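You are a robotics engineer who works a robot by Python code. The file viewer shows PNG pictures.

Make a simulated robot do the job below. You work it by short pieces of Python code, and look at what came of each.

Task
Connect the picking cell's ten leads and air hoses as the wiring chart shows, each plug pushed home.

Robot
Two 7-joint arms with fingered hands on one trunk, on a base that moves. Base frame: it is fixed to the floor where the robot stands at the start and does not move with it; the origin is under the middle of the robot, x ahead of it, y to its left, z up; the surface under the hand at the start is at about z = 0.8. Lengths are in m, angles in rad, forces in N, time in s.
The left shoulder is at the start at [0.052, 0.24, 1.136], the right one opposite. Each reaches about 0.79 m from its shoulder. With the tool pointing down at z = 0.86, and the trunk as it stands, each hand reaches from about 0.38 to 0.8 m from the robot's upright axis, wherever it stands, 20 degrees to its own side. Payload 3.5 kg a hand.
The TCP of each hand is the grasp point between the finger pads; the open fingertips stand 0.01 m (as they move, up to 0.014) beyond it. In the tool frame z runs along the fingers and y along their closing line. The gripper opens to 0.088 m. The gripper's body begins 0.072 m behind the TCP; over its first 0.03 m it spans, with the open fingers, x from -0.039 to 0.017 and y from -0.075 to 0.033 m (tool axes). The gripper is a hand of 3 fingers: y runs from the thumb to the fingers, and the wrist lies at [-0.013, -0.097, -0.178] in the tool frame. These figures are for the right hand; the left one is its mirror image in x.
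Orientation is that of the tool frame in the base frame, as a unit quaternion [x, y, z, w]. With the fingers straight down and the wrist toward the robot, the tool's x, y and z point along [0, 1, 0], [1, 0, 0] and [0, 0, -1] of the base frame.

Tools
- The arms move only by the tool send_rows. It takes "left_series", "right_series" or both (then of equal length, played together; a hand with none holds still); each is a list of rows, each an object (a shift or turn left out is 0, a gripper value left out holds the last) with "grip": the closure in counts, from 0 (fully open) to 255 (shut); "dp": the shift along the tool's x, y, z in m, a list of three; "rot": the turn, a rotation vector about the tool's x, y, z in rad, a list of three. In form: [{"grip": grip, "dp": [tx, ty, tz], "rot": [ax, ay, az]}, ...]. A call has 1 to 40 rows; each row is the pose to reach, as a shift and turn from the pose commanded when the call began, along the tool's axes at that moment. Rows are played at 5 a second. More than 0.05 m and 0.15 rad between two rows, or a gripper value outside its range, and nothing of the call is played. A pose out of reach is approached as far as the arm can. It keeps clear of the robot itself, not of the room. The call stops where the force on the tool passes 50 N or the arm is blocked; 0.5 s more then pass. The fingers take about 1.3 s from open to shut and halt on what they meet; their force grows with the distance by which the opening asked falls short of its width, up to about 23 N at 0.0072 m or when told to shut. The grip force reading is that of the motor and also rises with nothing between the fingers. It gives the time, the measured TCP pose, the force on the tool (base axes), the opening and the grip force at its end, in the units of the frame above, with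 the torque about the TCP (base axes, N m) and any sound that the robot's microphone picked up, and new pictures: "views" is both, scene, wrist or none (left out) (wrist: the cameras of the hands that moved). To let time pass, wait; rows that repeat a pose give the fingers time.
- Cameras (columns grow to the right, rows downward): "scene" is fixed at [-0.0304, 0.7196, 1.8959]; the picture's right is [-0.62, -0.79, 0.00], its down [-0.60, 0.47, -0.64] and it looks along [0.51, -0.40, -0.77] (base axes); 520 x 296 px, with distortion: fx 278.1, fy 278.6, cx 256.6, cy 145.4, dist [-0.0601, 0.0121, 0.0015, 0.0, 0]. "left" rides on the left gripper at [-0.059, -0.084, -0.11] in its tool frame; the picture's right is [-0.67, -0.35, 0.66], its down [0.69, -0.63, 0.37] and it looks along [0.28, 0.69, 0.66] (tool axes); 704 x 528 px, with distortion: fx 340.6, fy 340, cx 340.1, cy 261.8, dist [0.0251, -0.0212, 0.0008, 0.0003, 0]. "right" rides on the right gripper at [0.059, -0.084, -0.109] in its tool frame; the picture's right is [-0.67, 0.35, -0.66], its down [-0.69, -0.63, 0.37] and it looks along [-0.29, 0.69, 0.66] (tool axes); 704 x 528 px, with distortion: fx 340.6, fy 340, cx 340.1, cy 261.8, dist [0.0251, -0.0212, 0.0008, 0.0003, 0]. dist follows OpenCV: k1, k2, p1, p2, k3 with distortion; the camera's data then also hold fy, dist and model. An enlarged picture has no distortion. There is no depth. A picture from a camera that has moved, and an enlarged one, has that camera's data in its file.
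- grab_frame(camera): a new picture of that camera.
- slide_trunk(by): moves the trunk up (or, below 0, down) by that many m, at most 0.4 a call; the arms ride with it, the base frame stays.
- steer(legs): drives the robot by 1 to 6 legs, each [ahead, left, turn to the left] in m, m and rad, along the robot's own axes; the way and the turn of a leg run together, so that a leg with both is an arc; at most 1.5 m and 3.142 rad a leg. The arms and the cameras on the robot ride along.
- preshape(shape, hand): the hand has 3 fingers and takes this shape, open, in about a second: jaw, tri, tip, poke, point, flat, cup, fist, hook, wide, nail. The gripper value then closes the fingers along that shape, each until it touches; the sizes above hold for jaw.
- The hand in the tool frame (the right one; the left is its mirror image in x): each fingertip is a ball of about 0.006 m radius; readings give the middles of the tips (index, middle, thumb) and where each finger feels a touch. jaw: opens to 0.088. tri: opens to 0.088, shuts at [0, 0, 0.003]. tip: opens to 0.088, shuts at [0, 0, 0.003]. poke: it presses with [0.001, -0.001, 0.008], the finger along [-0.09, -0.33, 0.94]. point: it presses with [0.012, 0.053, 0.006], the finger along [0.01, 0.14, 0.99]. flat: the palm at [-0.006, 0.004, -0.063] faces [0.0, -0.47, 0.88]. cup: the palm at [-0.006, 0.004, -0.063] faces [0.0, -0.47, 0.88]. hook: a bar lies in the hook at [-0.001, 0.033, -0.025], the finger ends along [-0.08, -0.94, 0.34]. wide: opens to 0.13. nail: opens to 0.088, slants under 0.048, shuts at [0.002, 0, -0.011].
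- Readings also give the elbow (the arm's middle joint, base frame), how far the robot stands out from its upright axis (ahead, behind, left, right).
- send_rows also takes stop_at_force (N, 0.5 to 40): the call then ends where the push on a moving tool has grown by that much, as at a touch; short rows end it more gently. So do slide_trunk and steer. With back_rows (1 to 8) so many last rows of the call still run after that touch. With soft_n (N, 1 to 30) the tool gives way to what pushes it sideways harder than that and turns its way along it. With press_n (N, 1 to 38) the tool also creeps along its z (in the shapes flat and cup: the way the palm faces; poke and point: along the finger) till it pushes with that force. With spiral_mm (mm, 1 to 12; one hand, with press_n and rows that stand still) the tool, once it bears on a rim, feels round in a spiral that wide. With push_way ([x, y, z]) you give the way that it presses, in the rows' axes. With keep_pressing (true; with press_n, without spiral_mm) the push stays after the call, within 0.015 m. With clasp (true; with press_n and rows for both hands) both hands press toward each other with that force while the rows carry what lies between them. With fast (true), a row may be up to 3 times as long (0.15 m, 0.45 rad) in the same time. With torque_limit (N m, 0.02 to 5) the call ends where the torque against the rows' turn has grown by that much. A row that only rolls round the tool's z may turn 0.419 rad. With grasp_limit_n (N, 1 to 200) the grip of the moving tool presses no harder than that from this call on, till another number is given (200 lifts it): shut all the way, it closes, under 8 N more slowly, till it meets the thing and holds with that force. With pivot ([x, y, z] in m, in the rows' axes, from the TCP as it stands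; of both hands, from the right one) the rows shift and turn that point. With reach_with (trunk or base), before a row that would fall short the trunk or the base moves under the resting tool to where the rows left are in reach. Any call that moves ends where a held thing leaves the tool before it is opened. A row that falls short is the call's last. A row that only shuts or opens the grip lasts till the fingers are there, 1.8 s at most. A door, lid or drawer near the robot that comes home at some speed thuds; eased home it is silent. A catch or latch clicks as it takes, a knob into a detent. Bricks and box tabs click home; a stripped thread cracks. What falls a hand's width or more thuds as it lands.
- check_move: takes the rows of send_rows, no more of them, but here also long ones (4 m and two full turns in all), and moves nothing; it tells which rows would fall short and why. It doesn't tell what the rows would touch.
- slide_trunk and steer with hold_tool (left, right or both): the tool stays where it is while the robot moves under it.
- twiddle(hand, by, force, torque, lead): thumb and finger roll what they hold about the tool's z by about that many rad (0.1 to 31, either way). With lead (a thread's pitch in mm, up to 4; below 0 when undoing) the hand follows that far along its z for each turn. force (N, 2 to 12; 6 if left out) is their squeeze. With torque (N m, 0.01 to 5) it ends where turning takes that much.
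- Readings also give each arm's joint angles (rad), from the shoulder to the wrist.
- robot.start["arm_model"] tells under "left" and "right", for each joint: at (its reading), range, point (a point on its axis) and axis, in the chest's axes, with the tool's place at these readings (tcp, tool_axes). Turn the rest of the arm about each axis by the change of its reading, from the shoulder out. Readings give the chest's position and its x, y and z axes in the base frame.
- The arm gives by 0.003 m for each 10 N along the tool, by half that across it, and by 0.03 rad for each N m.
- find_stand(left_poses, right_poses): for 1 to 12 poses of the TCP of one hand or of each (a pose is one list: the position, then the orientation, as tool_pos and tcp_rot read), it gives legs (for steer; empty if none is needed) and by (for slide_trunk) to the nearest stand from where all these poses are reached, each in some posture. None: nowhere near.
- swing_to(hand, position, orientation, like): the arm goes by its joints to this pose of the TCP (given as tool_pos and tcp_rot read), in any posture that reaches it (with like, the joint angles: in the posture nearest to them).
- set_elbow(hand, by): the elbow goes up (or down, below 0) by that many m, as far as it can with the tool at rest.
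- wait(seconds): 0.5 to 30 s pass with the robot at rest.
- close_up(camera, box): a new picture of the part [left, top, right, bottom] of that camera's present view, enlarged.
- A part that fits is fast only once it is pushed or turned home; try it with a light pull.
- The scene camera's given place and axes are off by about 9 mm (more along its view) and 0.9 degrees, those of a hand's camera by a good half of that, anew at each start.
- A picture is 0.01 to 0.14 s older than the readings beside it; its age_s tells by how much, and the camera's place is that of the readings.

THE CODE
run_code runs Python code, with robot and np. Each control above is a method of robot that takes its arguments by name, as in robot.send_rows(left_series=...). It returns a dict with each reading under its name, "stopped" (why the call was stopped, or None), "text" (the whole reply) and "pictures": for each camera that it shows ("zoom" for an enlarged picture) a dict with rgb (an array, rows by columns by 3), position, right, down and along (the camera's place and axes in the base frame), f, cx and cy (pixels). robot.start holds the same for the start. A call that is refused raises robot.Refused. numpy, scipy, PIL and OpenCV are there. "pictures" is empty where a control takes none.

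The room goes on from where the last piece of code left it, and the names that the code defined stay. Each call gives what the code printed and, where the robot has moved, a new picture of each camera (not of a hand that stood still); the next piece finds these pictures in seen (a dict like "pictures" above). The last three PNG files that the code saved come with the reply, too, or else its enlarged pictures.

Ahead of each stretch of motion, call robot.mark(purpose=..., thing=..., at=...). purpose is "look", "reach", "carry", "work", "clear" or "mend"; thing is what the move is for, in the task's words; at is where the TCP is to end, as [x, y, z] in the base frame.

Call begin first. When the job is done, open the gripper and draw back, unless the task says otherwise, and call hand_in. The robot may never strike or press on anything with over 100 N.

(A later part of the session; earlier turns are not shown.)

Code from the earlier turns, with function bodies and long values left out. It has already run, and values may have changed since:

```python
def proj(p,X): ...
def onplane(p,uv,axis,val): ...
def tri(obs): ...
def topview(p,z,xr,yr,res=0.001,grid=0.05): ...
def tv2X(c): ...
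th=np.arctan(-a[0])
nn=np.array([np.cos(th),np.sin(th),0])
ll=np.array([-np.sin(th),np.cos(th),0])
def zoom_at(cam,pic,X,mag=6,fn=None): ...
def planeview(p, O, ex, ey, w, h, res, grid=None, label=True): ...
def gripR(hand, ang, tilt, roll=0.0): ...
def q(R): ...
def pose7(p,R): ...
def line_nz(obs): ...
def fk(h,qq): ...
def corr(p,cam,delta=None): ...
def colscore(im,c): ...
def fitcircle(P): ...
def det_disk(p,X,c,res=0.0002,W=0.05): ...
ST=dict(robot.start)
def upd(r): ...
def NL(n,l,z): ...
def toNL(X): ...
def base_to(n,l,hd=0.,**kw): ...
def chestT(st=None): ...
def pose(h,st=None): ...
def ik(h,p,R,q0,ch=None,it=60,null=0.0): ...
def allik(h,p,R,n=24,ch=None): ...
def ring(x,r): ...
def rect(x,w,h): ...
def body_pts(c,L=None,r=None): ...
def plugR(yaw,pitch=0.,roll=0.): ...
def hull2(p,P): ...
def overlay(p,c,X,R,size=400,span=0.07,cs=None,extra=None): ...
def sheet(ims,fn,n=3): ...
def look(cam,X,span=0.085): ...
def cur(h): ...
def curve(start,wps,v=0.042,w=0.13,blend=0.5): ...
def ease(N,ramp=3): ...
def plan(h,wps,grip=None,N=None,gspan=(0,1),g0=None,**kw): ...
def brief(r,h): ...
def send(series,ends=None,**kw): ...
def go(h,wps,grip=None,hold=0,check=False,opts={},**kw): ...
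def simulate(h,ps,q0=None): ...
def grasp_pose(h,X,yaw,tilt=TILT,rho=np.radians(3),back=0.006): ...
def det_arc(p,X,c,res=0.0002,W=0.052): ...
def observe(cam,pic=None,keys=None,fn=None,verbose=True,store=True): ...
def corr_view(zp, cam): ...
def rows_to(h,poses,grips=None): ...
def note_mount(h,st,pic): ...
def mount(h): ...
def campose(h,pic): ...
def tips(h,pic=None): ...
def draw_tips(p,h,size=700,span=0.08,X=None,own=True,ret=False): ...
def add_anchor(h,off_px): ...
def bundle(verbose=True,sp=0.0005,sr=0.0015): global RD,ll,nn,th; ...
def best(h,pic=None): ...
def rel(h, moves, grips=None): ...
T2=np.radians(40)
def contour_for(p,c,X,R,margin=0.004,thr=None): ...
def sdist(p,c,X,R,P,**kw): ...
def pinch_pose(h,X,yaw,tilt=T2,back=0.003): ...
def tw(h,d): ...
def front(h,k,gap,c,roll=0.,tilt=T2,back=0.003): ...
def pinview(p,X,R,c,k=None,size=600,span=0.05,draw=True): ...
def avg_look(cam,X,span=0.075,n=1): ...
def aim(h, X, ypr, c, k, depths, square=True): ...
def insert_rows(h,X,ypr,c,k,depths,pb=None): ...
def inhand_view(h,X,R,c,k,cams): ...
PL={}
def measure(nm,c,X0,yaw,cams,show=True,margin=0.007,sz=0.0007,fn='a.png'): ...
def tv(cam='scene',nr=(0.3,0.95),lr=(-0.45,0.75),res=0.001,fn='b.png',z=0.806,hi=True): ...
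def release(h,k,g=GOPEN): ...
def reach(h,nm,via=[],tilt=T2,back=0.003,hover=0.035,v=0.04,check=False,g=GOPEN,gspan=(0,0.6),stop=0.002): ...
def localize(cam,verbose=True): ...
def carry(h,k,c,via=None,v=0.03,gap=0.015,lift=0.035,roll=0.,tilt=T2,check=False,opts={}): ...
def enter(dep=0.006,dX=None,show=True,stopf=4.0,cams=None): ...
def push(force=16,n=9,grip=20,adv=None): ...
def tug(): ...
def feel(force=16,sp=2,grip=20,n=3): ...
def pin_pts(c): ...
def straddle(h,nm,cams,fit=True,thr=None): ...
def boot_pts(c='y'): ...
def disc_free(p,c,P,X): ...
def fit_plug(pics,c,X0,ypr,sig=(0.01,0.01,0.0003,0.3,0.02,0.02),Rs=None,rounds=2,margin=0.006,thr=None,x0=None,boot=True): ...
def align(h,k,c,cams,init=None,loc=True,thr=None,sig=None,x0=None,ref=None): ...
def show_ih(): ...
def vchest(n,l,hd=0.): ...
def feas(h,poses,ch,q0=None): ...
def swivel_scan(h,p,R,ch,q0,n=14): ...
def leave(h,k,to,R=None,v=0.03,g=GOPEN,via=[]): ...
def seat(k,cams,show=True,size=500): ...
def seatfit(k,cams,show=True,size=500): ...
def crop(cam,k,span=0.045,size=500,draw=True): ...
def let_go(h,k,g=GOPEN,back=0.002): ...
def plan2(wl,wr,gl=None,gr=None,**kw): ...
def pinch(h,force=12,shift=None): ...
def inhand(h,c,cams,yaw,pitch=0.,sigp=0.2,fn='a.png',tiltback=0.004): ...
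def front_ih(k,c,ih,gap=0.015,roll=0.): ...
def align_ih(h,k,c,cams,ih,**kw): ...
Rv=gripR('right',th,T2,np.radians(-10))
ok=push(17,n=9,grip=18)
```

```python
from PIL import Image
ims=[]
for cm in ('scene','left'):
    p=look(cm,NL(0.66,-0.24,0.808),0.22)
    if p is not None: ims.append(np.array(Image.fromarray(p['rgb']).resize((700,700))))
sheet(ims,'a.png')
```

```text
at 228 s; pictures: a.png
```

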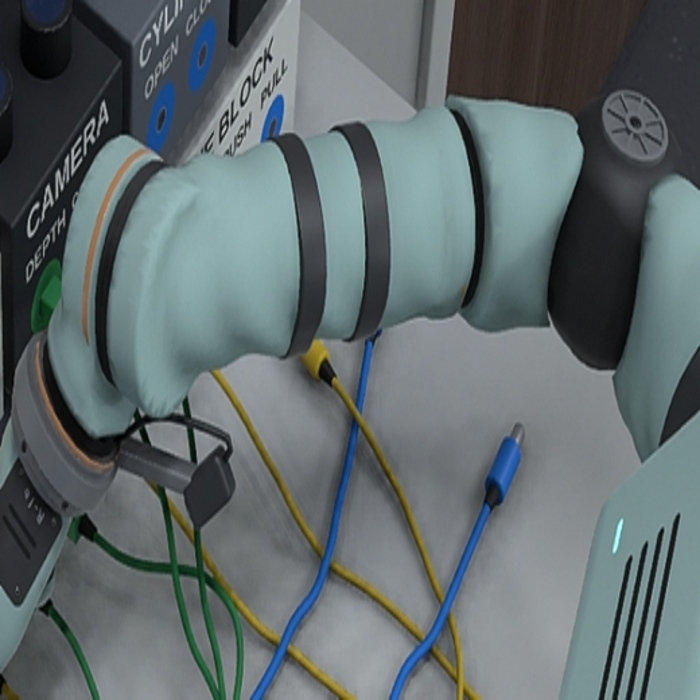

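```python
tv(lr=(-0.36,-0.1),nr=(0.5,0.72),res=0.0003)
ims=measure('Y2b','y',NL(0.675,-0.228,0.808),th+np.radians(-8),('scene',))
```

```text
Y2b NL [ 0.6817 -0.2253  0.808 ] yaw rel -12.1
at 228 s; pictures: b.png, a.png
```

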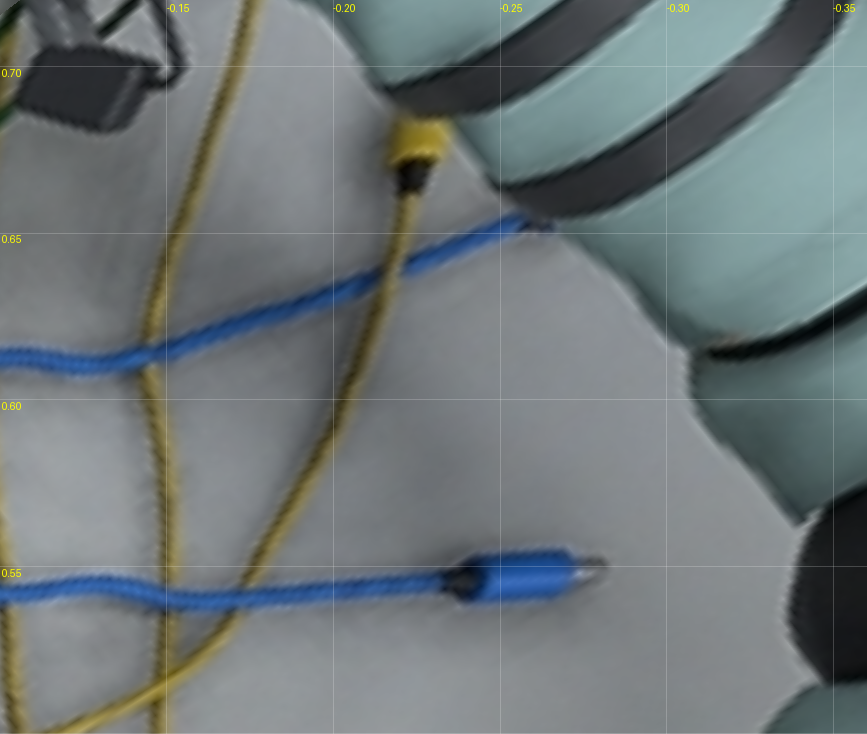

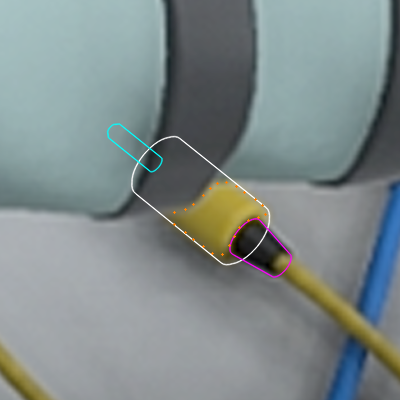

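```python
PL['Y2b']=('y',PL['Y2b'][1],th+np.radians(-10.5))
let_go('right','V_STR')
Rv=gripR('right',th,T2,np.radians(-5))
r=reach('right','Y2b',via=[(NL(0.66,0.04,0.95),Rv),(NL(0.635,-0.08,0.985),Rv),(NL(0.66,-0.2,0.92),gripR('right',th-0.15,T2))],back=0.004,stop=0.005,hover=0.04,g=191)
sh=straddle('right','Y2b',('right','scene')); print(toNL(sh)*1000)
localize('left'); sheet([crop('left','V_STR'),crop('scene','V_STR')],'c.png')
```

```text
right t 229.7 stop None NL [0.7342 0.0563 0.8626] F [ 0.  -0.6  0. ] w 0.0226 gf 0.1 elbow [ 0.48 -0.24  1.  ] q [ 1.7   0.91 -1.04  1.58  1.8  -1.29 -0.34]
   > right joints allow a turn about the tool's z of: [3.142, -3.84]
right t 232.9 stop None NL [ 0.6781 -0.2249  0.8154] F [ 0.6 -0.   0.3] w 0.0226 gf 0.1 elbow [ 0.29 -0.4   1.03] q [ 0.98  1.72 -0.81  1.85  2.23 -0.53 -1.35]
   > right joints allow a turn about the tool's z of: [0.349, -3.84]
   err [ 0.3 -0.3  0.9] [ 0.1 -0.5  0. ]
refit [ 0.6818 -0.2252  0.8074] -14.3
tips vs plug [[-2.3, 15.2, 4.8], [-1.4, -18.2, 5.0]] hand yaw -10.4
[1.2136 1.2484 0.    ]
localize left ['RL_IN', 'PS_MAIN', 'PS_AUX', 'D_OUT', 'D_POW', 'D_TRIG', 'V_POW', 'V_STR', 'V_COL', 'V_DEP', 'V_GRIP', 'C_DEP', 'C_COL', 'B_COIL', 'B_FEED', 'B_PUSH', 'Y_OPEN', 'Y_CLOSE'] [-0.7 -1.2  0.4  1.8 -0.1 -0.8] cost 6.3
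at 233 s; pictures: scene, right, a.png, c.png
```

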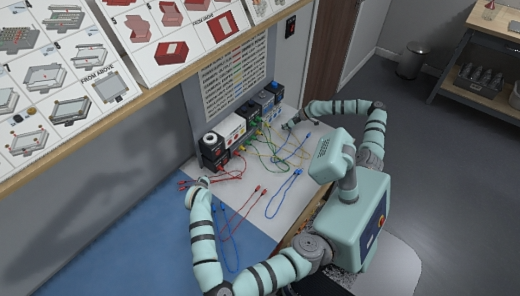

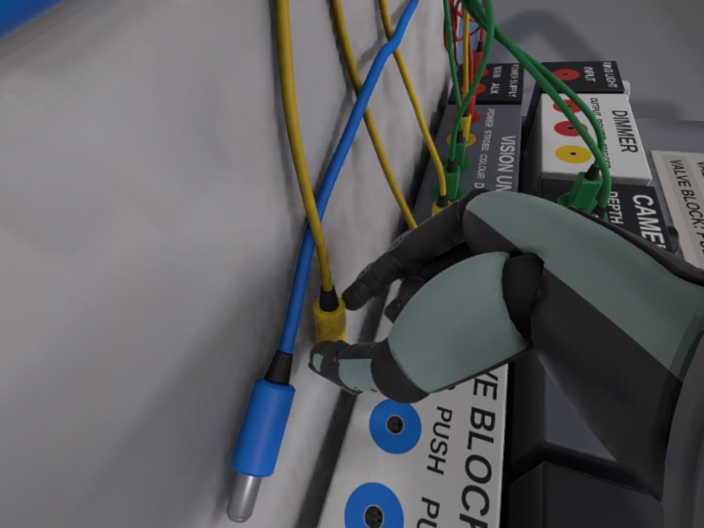

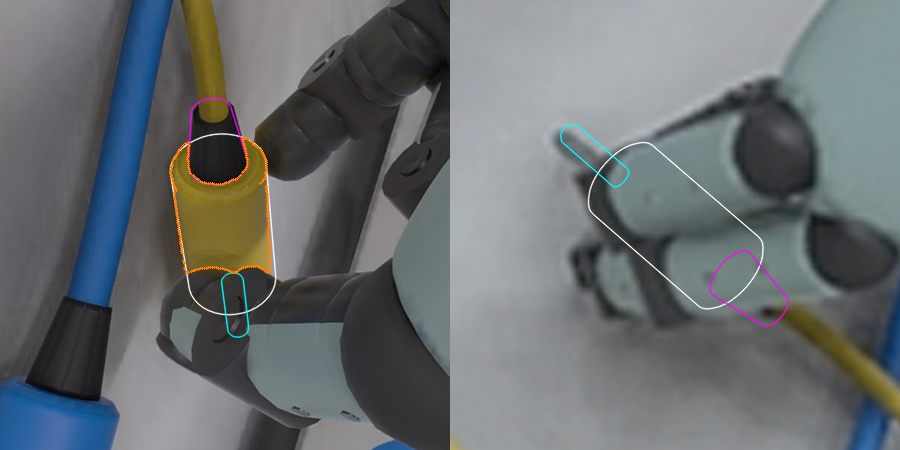

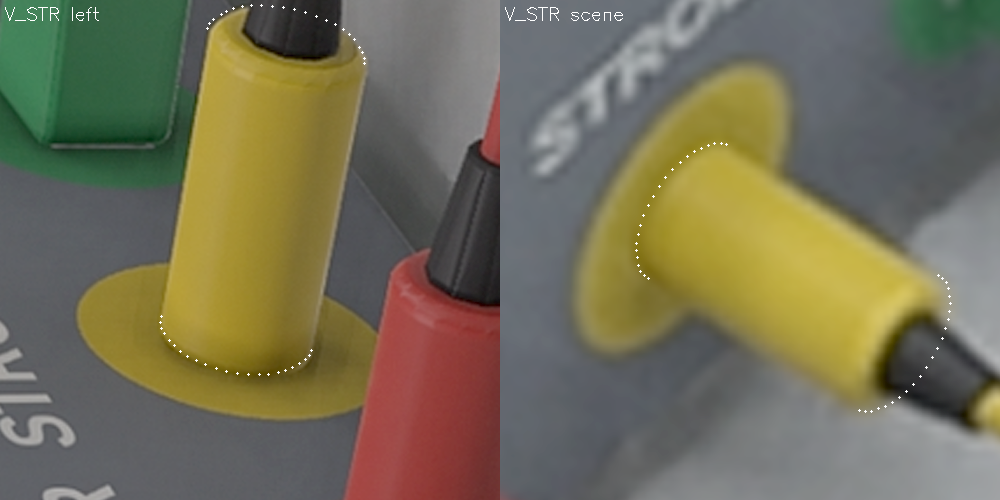

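```python
robot.mark(purpose='reach',thing='yellow lead plug',at=[float(v) for v in NL(0.678,-0.224,0.81)])
r=pinch('right',shift=nn*0.0003+ll*0.0012)
w=ST['right_opening'] if 'right_opening' in ST else None
print([k for k in ST.keys() if 'right' in k])
Rv=gripR('right',th,T2,0)
via=[(NL(0.635,-0.16,0.97),Rv),(NL(0.64,-0.04,1.0),Rv),(NL(0.68,0.03,0.96),Rv)]
carry('right','D_TRIG','y',via=via,check=True)
X=PL['Y2b'][1]
sheet([overlay(corr_view(look(cm,X,0.08),cm),'y',X,plugR(PL['Y2b'][2]),450,0.07) for cm in ('right','scene')],'a.png')
```

```text
right t 235.8 stop None NL [ 0.6774 -0.2235  0.8096] F [0.4 0.3 3.4] w 0.0153 gf 8.1 elbow [ 0.29 -0.39  1.03] q [ 0.98  1.71 -0.82  1.85  2.21 -0.52 -1.35]
   > left_mean force: [0.0, 0.0, -0.03]
   > right_mean force: [0.25, 0.37, 1.78]
   > right_touch: [[0.0024, 0.0074, 0.0042], -, [-0.0002, -0.0072, 0.0019]]
   > right joints allow a turn about the tool's z of: [0.349, -3.84]
tips [[0.001, 0.0098, 0.0032], [-0.0067, -0.0021, -0.0493], [-0.0003, -0.0115, 0.0006]]
['right_tool_pos', 'right_tcp_rot', 'right_ft_force', 'right_ft_torque', 'right_width', 'right_gripper_force', 'right_shape', 'right_fingertips', 'right_joint angles', 'right_elbow', "right joints allow a turn about the tool's z of", 'right_mean force', 'right_touch', 'stopped in row 3 (right hand)', 'stopped in row 10 (right hand)', 'the right tool went since the first touch', 'stopped in row 9 (right hand)']
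16 rows; every row is in reach
right fingertips at the last pose, as now bent (base frame): [[0.681, 0.217, 0.934], [0.657, 0.199, 0.978], [0.686, 0.196, 0.936]]
(array([ 1.6326,  1.1177, -0.8962,  1.8239,  1.7306, -1.0967, -0.3925]), np.float64(0.00011631563013094519), array([ 0.4526, -0.292 ,  1.0082]))
at 236 s; pictures: scene, right, a.png
```

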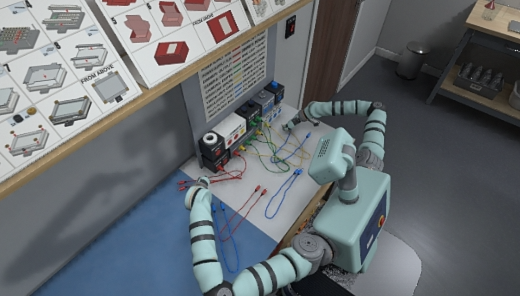

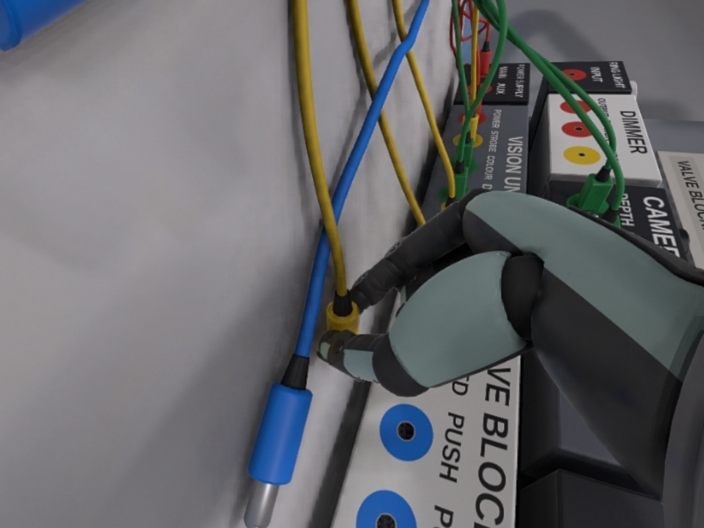

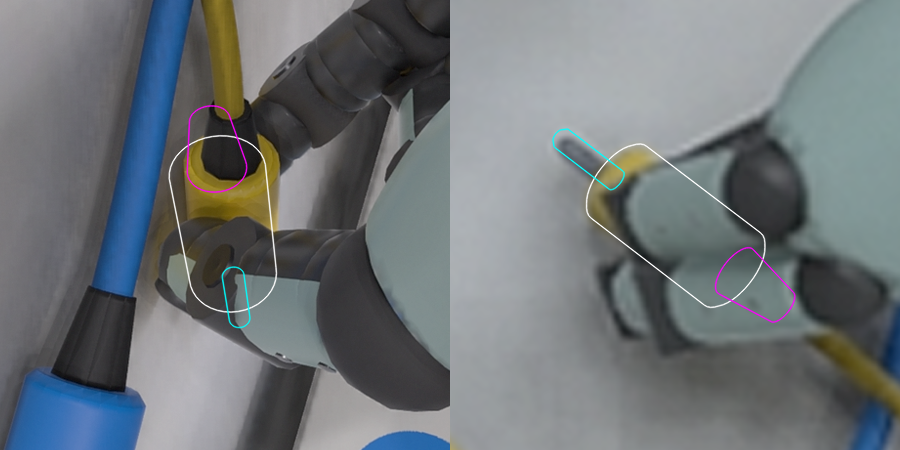

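```python
r=carry('right','D_TRIG','y',via=via)
tv(lr=(-0.42,0.5),nr=(0.33,0.95))
align('right','D_TRIG','y',('right','scene','left'),sig=(0.003,0.002,0.002,0.05,0.12,0.01))
```

```text
right t 239.5 stop None NL [0.7117 0.0354 0.9369] F [-0.8  0.3 -0.1] w 0.0104 gf 5.9 elbow [ 0.45 -0.29  1.01] q [ 1.62  1.12 -0.88  1.83  1.73 -1.1  -0.39]
   > right_touch: [[0.0009, 0.0065, 0.0028], -, [0.0005, -0.0072, 0.0019]]
   > right joints allow a turn about the tool's z of: [3.142, -3.84]
   err [-1.   0.7 -1.5] [ 1.3 -1.6  1. ]
localize right ['RL_IN', 'PS_MAIN', 'PS_AUX', 'D_TRIG', 'V_POW', 'V_STR', 'V_COL', 'V_DEP'] [ 1.   0.1  0.3  0.3 -0.6 -0.6] cost 5.1
localize left ['RL_IN', 'PS_MAIN', 'PS_AUX', 'D_OUT', 'D_POW', 'D_TRIG', 'V_POW', 'V_STR', 'V_COL', 'V_DEP', 'V_GRIP', 'C_DEP', 'B_COIL', 'B_FEED', 'B_PUSH'] [-0.3  0.6  0.5  2.4  0.6 -1.6] cost 6.0
in hand: centre-TCP [ 4.1 -0.1 -0.7] ypr [-0.1  9.7 -0. ] tip-socket [-14.7  -0.3   1.5]
at 240 s; pictures: scene, right, b.png, a.png
```

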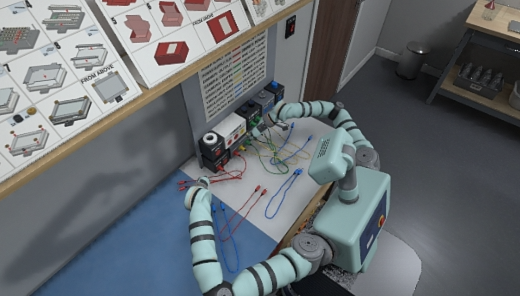

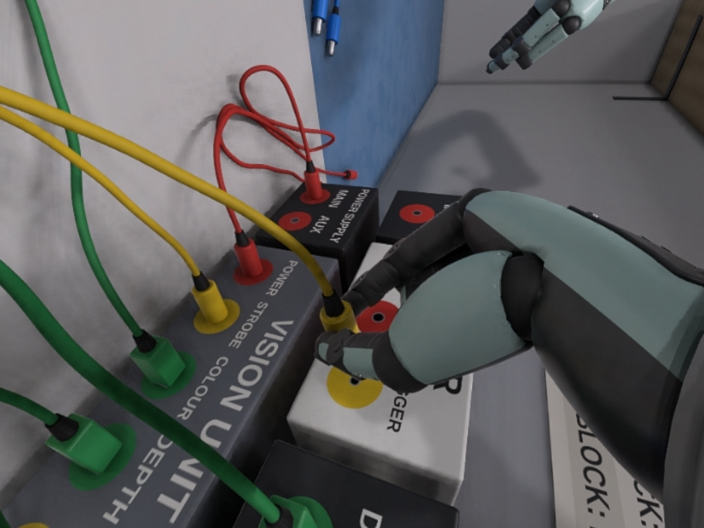

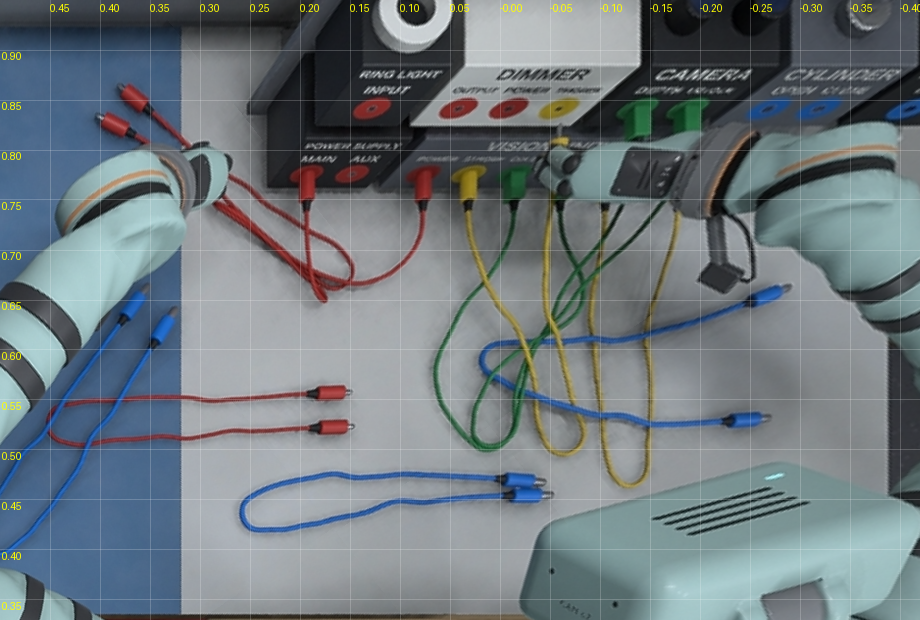

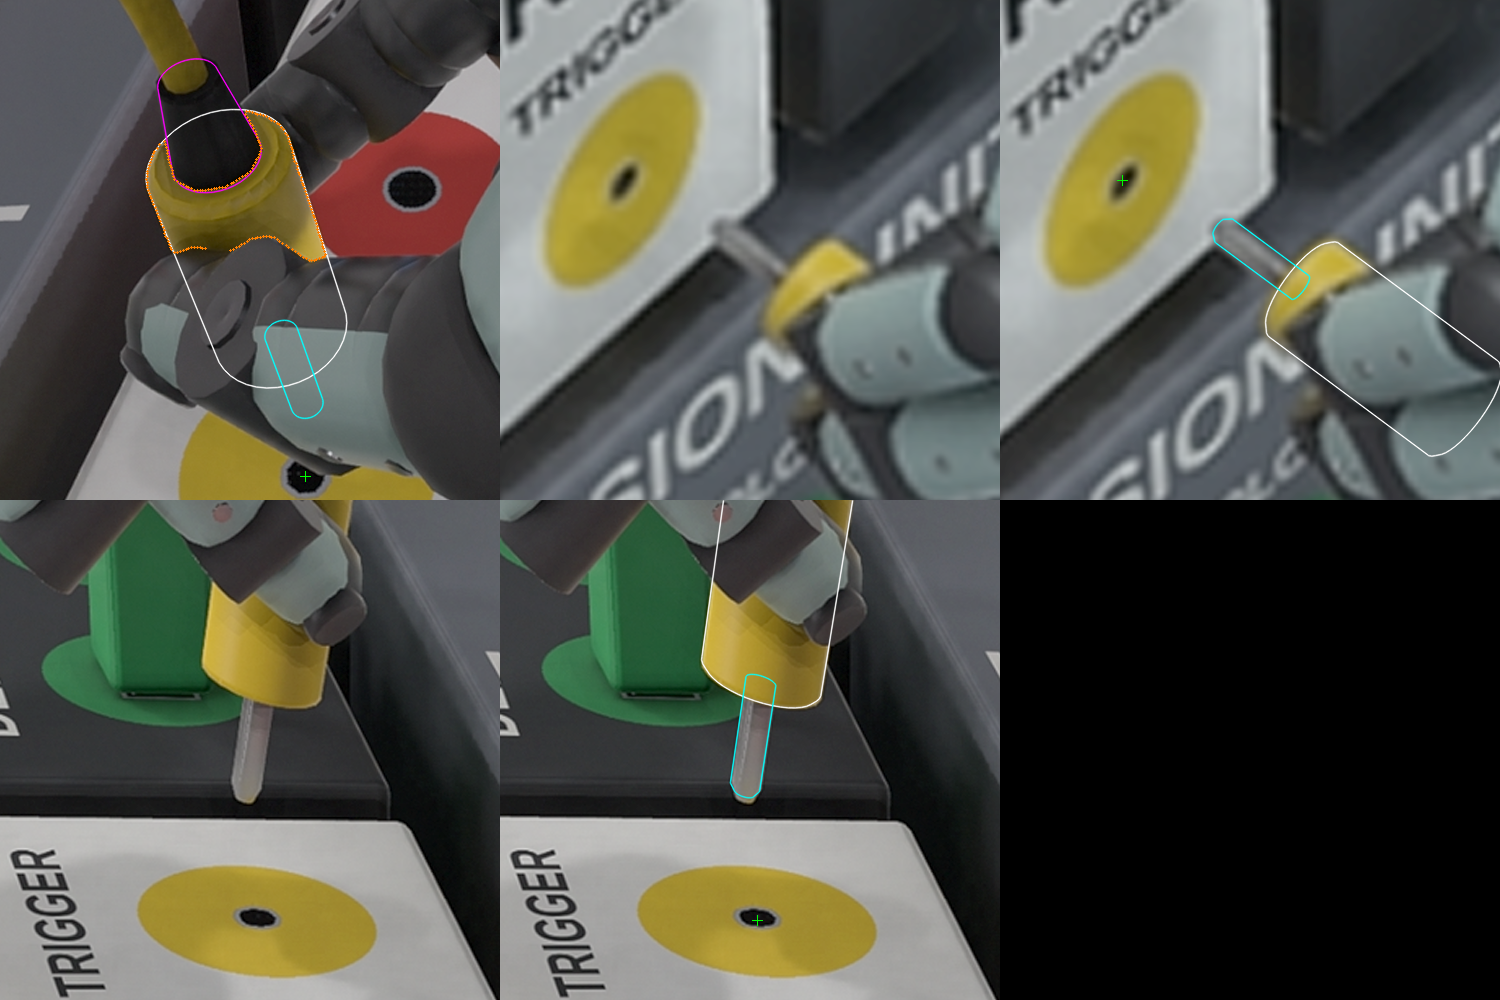

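```python
r=enter(dep=0.007,cams=['right','scene','left'])
```

```text
right t 242.3 stop None NL [0.732  0.0352 0.9412] F [-3.2  0.2 -0.7] w 0.0103 gf 12.1 elbow [ 0.47 -0.27  1.02] q [ 1.7   1.04 -0.9   1.6   1.98 -1.25 -0.47]
   > right_touch: [[0.0008, 0.0056, 0.0027], -, [0.0007, -0.0078, 0.0016]]
   > right joints allow a turn about the tool's z of: [2.269, -3.665]
tip now [5.3 0.4 0.8] tips [0.0014, 0.009, 0.0023] [0.0006, -0.0117, 0.0014]
at 242 s; pictures: scene, right, a.png
```

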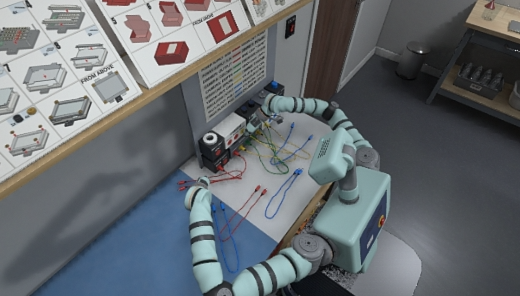

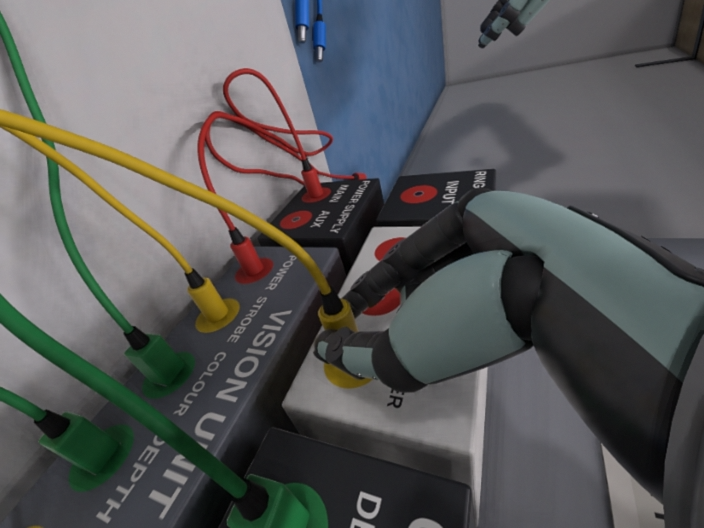

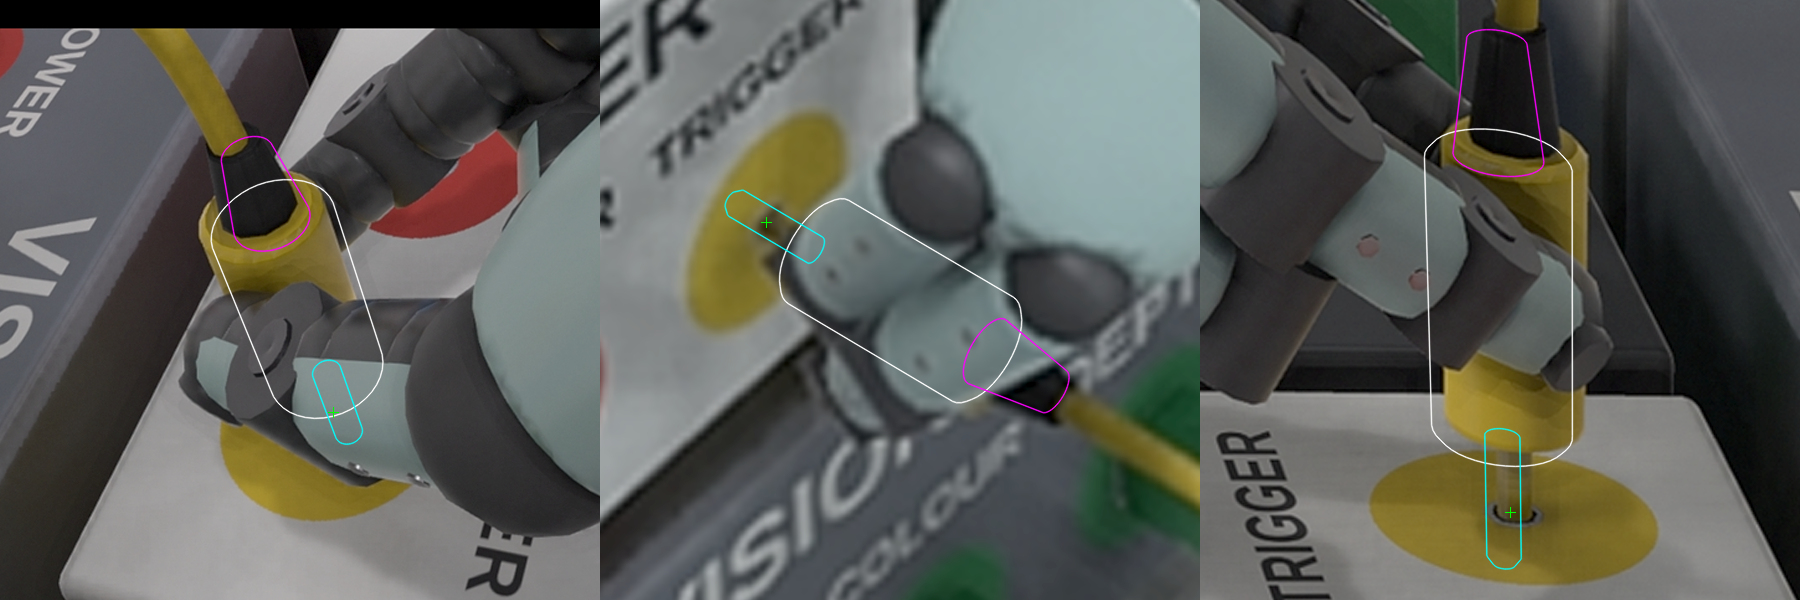

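```python
ok=push(17,n=9,grip=18); print(ok)
for cm in ('right','left'): localize(cm)
ims=[crop('left','D_TRIG',size=400)]
ims+=measure('R3a','r',NL(0.556,0.17,0.808),th+np.radians(-89),('scene',),show=False)
ims+=measure('R3b','r',NL(0.523,0.167,0.808),th+np.radians(-89),('scene',),show=False)
sheet(ims,'a.png')
```

```text
right t 244.3 stop None NL [0.7431 0.0345 0.9408] F [-10.8   1.1  -1.2] w 0.0091 gf 17.8 elbow [ 0.47 -0.26  1.01] q [ 1.71  1.   -0.9   1.53  2.   -1.26 -0.51]
   > left_mean force: [-0.07, 0.2, -0.21]
   > right_mean force: [-9.55, -2.67, -0.36]
   > right_touch: [[0.0021, 0.0059, 0.0043], -, [0.0023, -0.0074, 0.0022]]
   > right joints allow a turn about the tool's z of: [2.443, -3.665]
   > heard: snap
TCP to face 13.0 tips [0.0011, 0.0089, 0.0032] [0.0021, -0.0111, 0.0021]
True
localize right ['RL_IN', 'PS_MAIN', 'PS_AUX', 'D_OUT', 'V_POW', 'V_STR', 'V_COL', 'V_DEP', 'C_DEP'] [-0.3 -0.5  0.7  0.5 -2.3 -0.8] cost 4.9
localize left ['RL_IN', 'PS_MAIN', 'PS_AUX', 'D_OUT', 'D_POW', 'D_TRIG', 'V_POW', 'V_STR', 'V_COL', 'V_DEP', 'V_GRIP', 'B_COIL', 'B_FEED', 'B_PUSH', 'Y_OPEN', 'Y_CLOSE'] [-0.2  1.1 -0.9  0.9 -1.7 -1.1] cost 6.7
R3a NL [0.5557 0.1711 0.8079] yaw rel -86.7
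R3b NL [0.5215 0.1689 0.8079] yaw rel -86.4
at 244 s; pictures: scene, right, a.png
```

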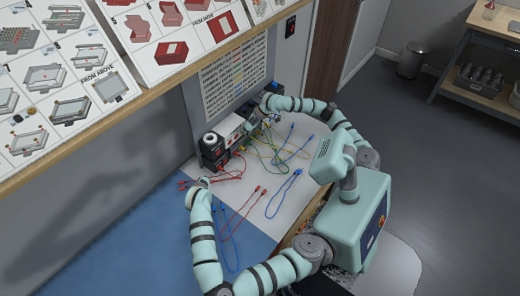

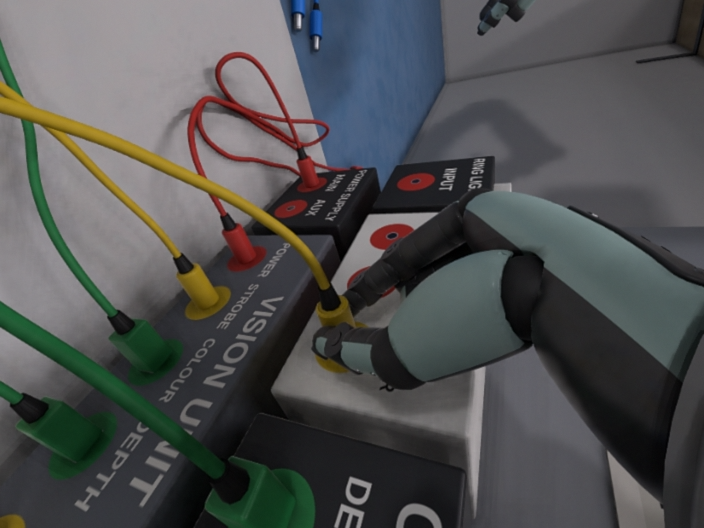

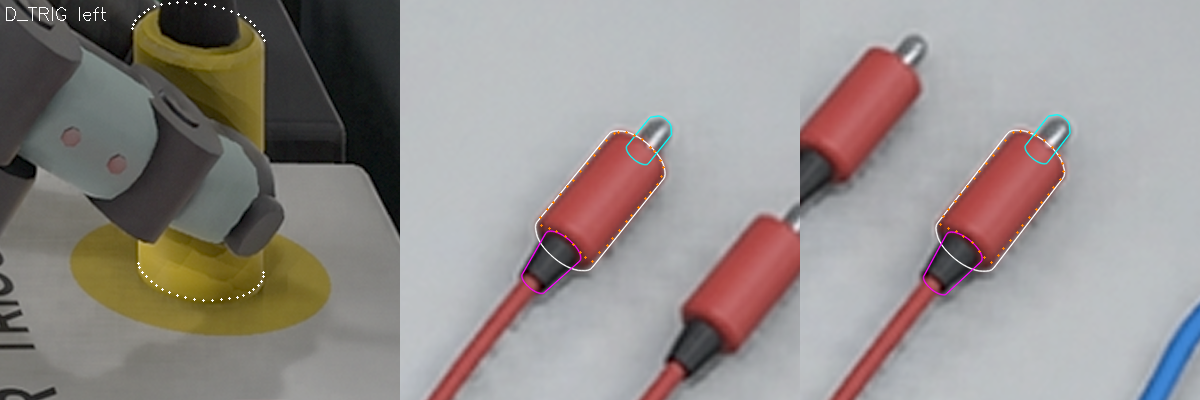

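```python
Rm=gripR('right',th-0.5,T2)
for nm in ('R3a','R3b'):
    reach('right',nm,via=[(NL(0.68,0.06,0.985),gripR('right',th-0.1,T2)),(NL(0.60,0.15,0.92),gripR('right',th-0.9,T2))],back=0.004,stop=0.005,hover=0.04,g=191,check=True)
sheet(ims,'a.png')
```

```text
15 every row is in reach
right fingertips at the last pose, as now bent (base frame): [[0.508, 0.309, 0.809], [0.49, 0.332, 0.854], [0.489, 0.304, 0.809]]
(array([ 2.3383,  0.1597, -1.7966,  1.6023,  2.1451, -2.1707,  2.3298]), np.float64(0.00012645368028924242), array([0.4711, 0.0245, 1.1003]))
15 every row is in reach
right fingertips at the last pose, as now bent (base frame): [[0.475, 0.299, 0.808], [0.457, 0.321, 0.854], [0.456, 0.294, 0.809]]
(array([ 2.4044,  0.1388, -1.8065,  1.7046,  2.2147, -2.1512,  2.4255]), np.float64(0.00013114848009836586), array([0.4603, 0.0343, 1.1159]))
at 244 s; pictures: scene, a.png
```

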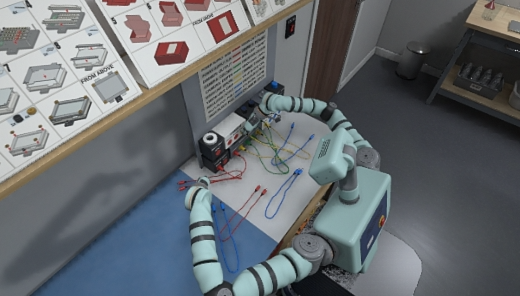

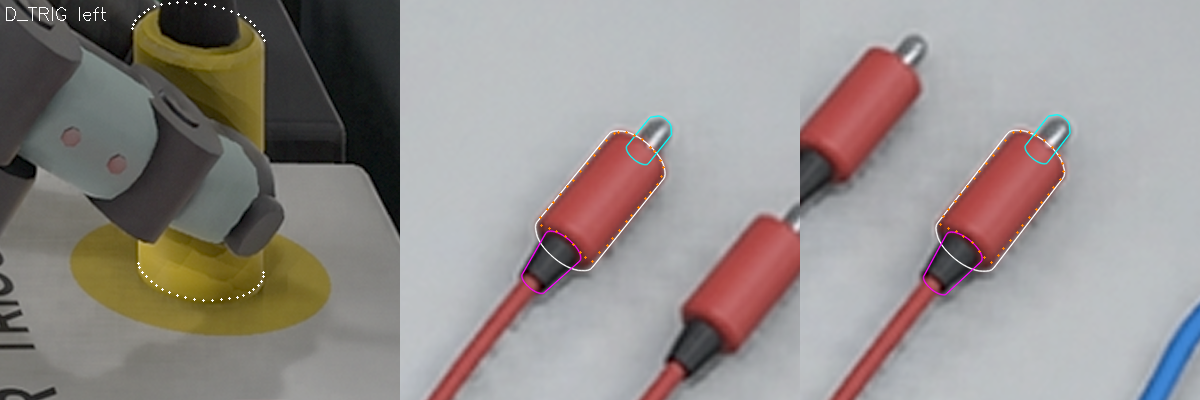

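```python
let_go('right','D_TRIG')
r=reach('right','R3a',via=[(NL(0.68,0.07,0.985),gripR('right',th-0.15,T2)),(NL(0.60,0.15,0.92),gripR('right',th-0.9,T2))],back=0.004,stop=0.005,hover=0.04,g=191)
sh=straddle('right','R3a',('right','scene')); print(toNL(sh)*1000)
localize('left'); sheet([crop('left','D_TRIG'),crop('scene','D_TRIG')],'c.png')
```

```text
right t 246.4 stop None NL [0.7307 0.036  0.9625] F [ 0.2 -0.4 -0.5] w 0.0236 gf 0.1 elbow [ 0.46 -0.27  1.03] q [ 1.74  1.04 -0.9   1.58  2.02 -1.29 -0.45]
   > right joints allow a turn about the tool's z of: [2.269, -3.665]
right t 250.2 stop None NL [0.5563 0.1749 0.8145] F [-0.5 -0.6  0. ] w 0.0235 gf 0.1 elbow [0.47 0.02 1.1 ] q [ 2.33  0.18 -1.76  1.63  2.17 -2.24  2.38]
   > right joints allow a turn about the tool's z of: [0.0, -2.269]
   err [ 0.8 -0.2  0. ] [-5.3  2.  -1. ]
refit [0.5577 0.1714 0.8076] -88.0
tips vs plug [[-0.7, 16.2, 4.3], [-0.8, -19.0, 5.9]] hand yaw -86.9
[1.3662 0.2789 0.    ]
localize left ['RL_IN', 'PS_MAIN', 'PS_AUX', 'D_OUT', 'D_POW', 'D_TRIG', 'V_POW', 'V_STR', 'V_COL', 'V_DEP', 'V_GRIP', 'C_DEP', 'C_COL', 'B_COIL', 'B_FEED', 'B_PUSH', 'Y_OPEN', 'Y_CLOSE'] [-1.1 -0.2 -0.2  1.  -0.4  0.7] cost 4.8
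at 250 s; pictures: scene, right, a.png, c.png
```

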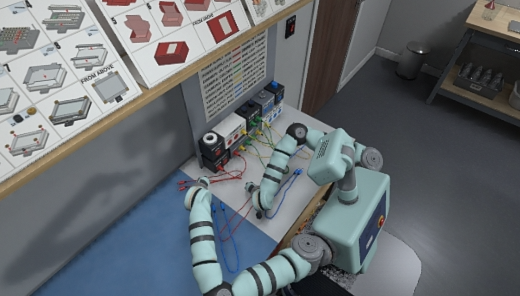

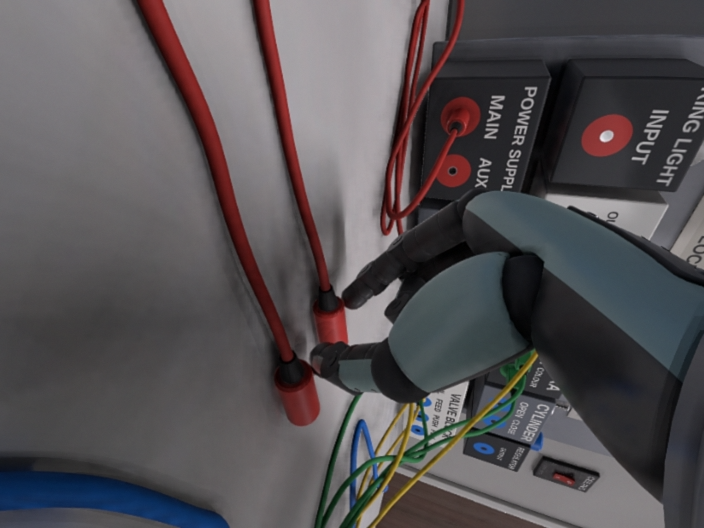

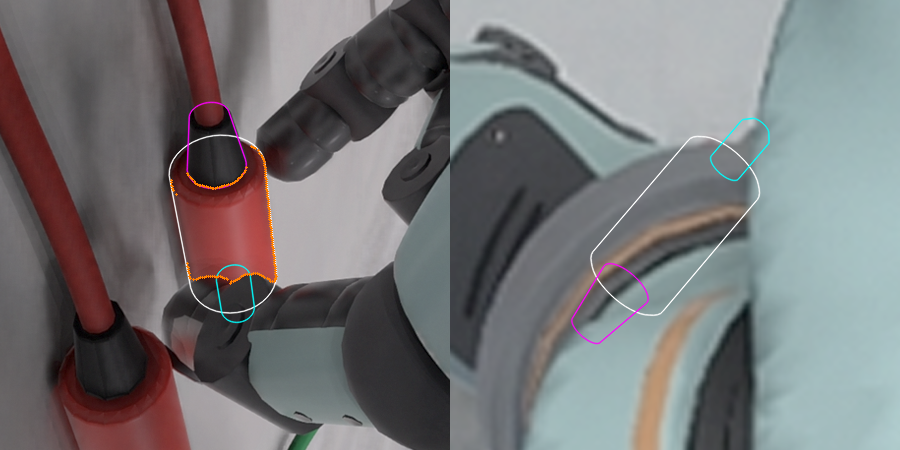

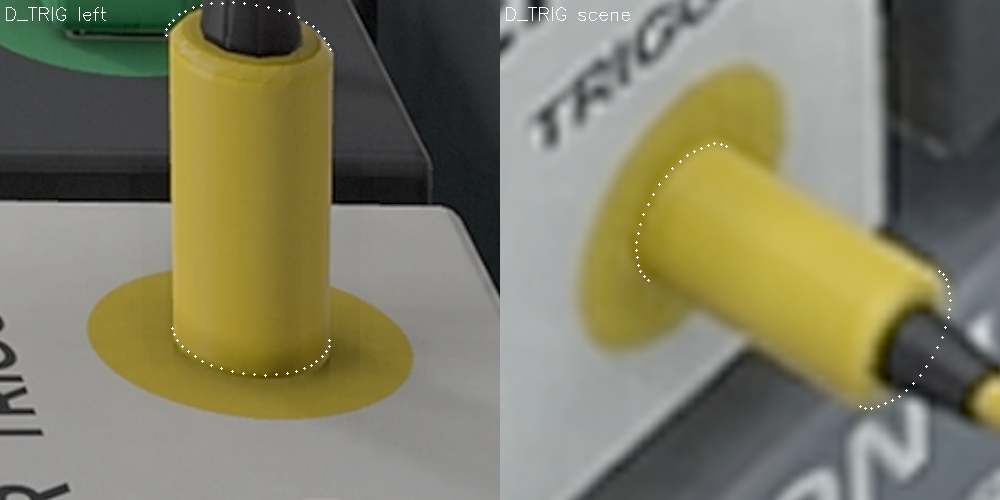

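```python
robot.mark(purpose='reach',thing='red lead plug',at=[float(v) for v in NL(0.557,0.175,0.81)])
r=pinch('right',shift=nn*0.0007)
via=[(NL(0.62,0.175,0.885),gripR('right',th-0.6,T2)),(NL(0.68,0.165,0.86),gripR('right',th-0.05,T2))]
carry('right','PS_AUX','r',via=via,check=True)
X=PL['R3a'][1]
sheet([overlay(corr_view(look(cm,X,0.08),cm),'r',X,plugR(PL['R3a'][2]),450,0.07) for cm in ('right',)],'a.png')
```

```text
right t 252.8 stop None NL [0.5569 0.1751 0.81  ] F [-0.4  0.3  3.3] w 0.0137 gf 11.5 elbow [0.47 0.02 1.09] q [ 2.32  0.17 -1.77  1.62  2.16 -2.24  2.38]
   > left_mean force: [0.07, -0.18, 0.22]
   > right_mean force: [0.11, -0.07, 1.75]
   > right_touch: [[0.0006, 0.0079, 0.0027], -, [-0.0003, -0.0071, 0.0033]]
   > right joints allow a turn about the tool's z of: [0.0, -2.269]
tips [[0.0012, 0.01, 0.0019], [-0.0063, -0.0024, -0.0472], [-0.0004, -0.0113, 0.0019]]
15 rows; every row is in reach
right fingertips at the last pose, as now bent (base frame): [[0.653, 0.344, 0.833], [0.631, 0.326, 0.877], [0.659, 0.324, 0.834]]
(array([ 1.6799,  0.7604, -1.1589,  1.6881,  1.2793, -0.9427, -0.1162]), np.float64(0.0001797686018246442), array([ 0.5005, -0.1968,  0.9693]))
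at 253 s; pictures: scene, right, a.png
```

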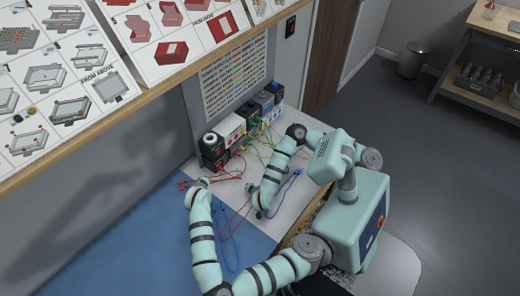

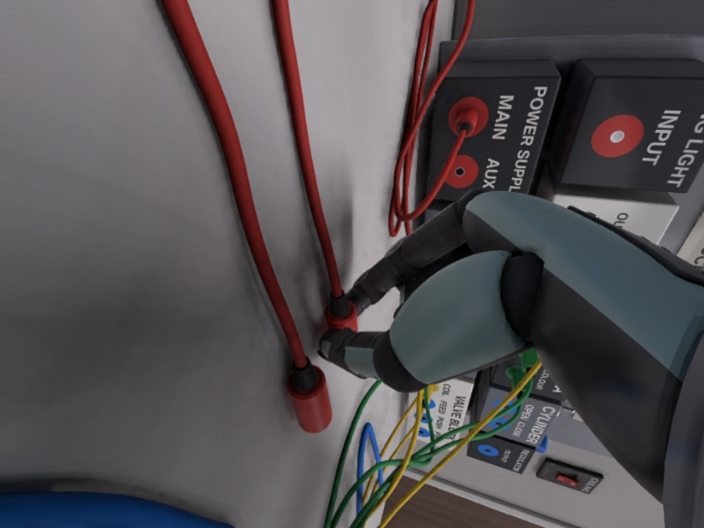

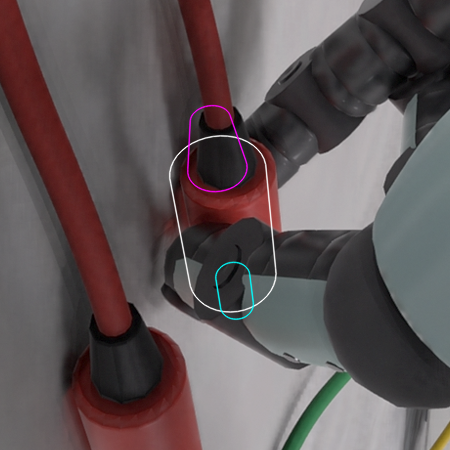

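```python
r=carry('right','PS_AUX','r',via=via)
tv(lr=(-0.42,0.55),nr=(0.33,0.95))
align('right','PS_AUX','r',('right','scene','left'),sig=(0.003,0.002,0.002,0.05,0.12,0.01))
```

```text
right t 256.4 stop None NL [0.7163 0.1639 0.836 ] F [ 0.2 -0.6  0.3] w 0.0129 gf 11.7 elbow [ 0.49 -0.2   0.98] q [ 1.68  0.77 -1.19  1.7   1.26 -0.92 -0.09]
   > right_touch: [[0.0013, 0.007, 0.0022], -, [0.001, -0.0065, 0.0028]]
   > right joints allow a turn about the tool's z of: [2.443, -4.189]
   err [ 0.1 -0.7 -2.3] [ 3.6  0.7 -4.8]
localize right ['PS_AUX'] [-0.   0.3  0.  -0.3  0.  -0. ] cost 0.3
localize left ['RL_IN', 'PS_MAIN', 'PS_AUX', 'D_OUT', 'D_POW', 'D_TRIG', 'V_POW', 'V_STR', 'C_DEP', 'C_COL', 'Y_OPEN', 'Y_CLOSE'] [-0.8 -0.   0.4  1.2  0.1  0.4] cost 4.2
in hand: centre-TCP [ 3.8  0.8 -2.1] ypr [-2.7  4.9  0. ] tip-socket [-14.9  -1.   -2.5]
at 257 s; pictures: scene, right, b.png, a.png
```

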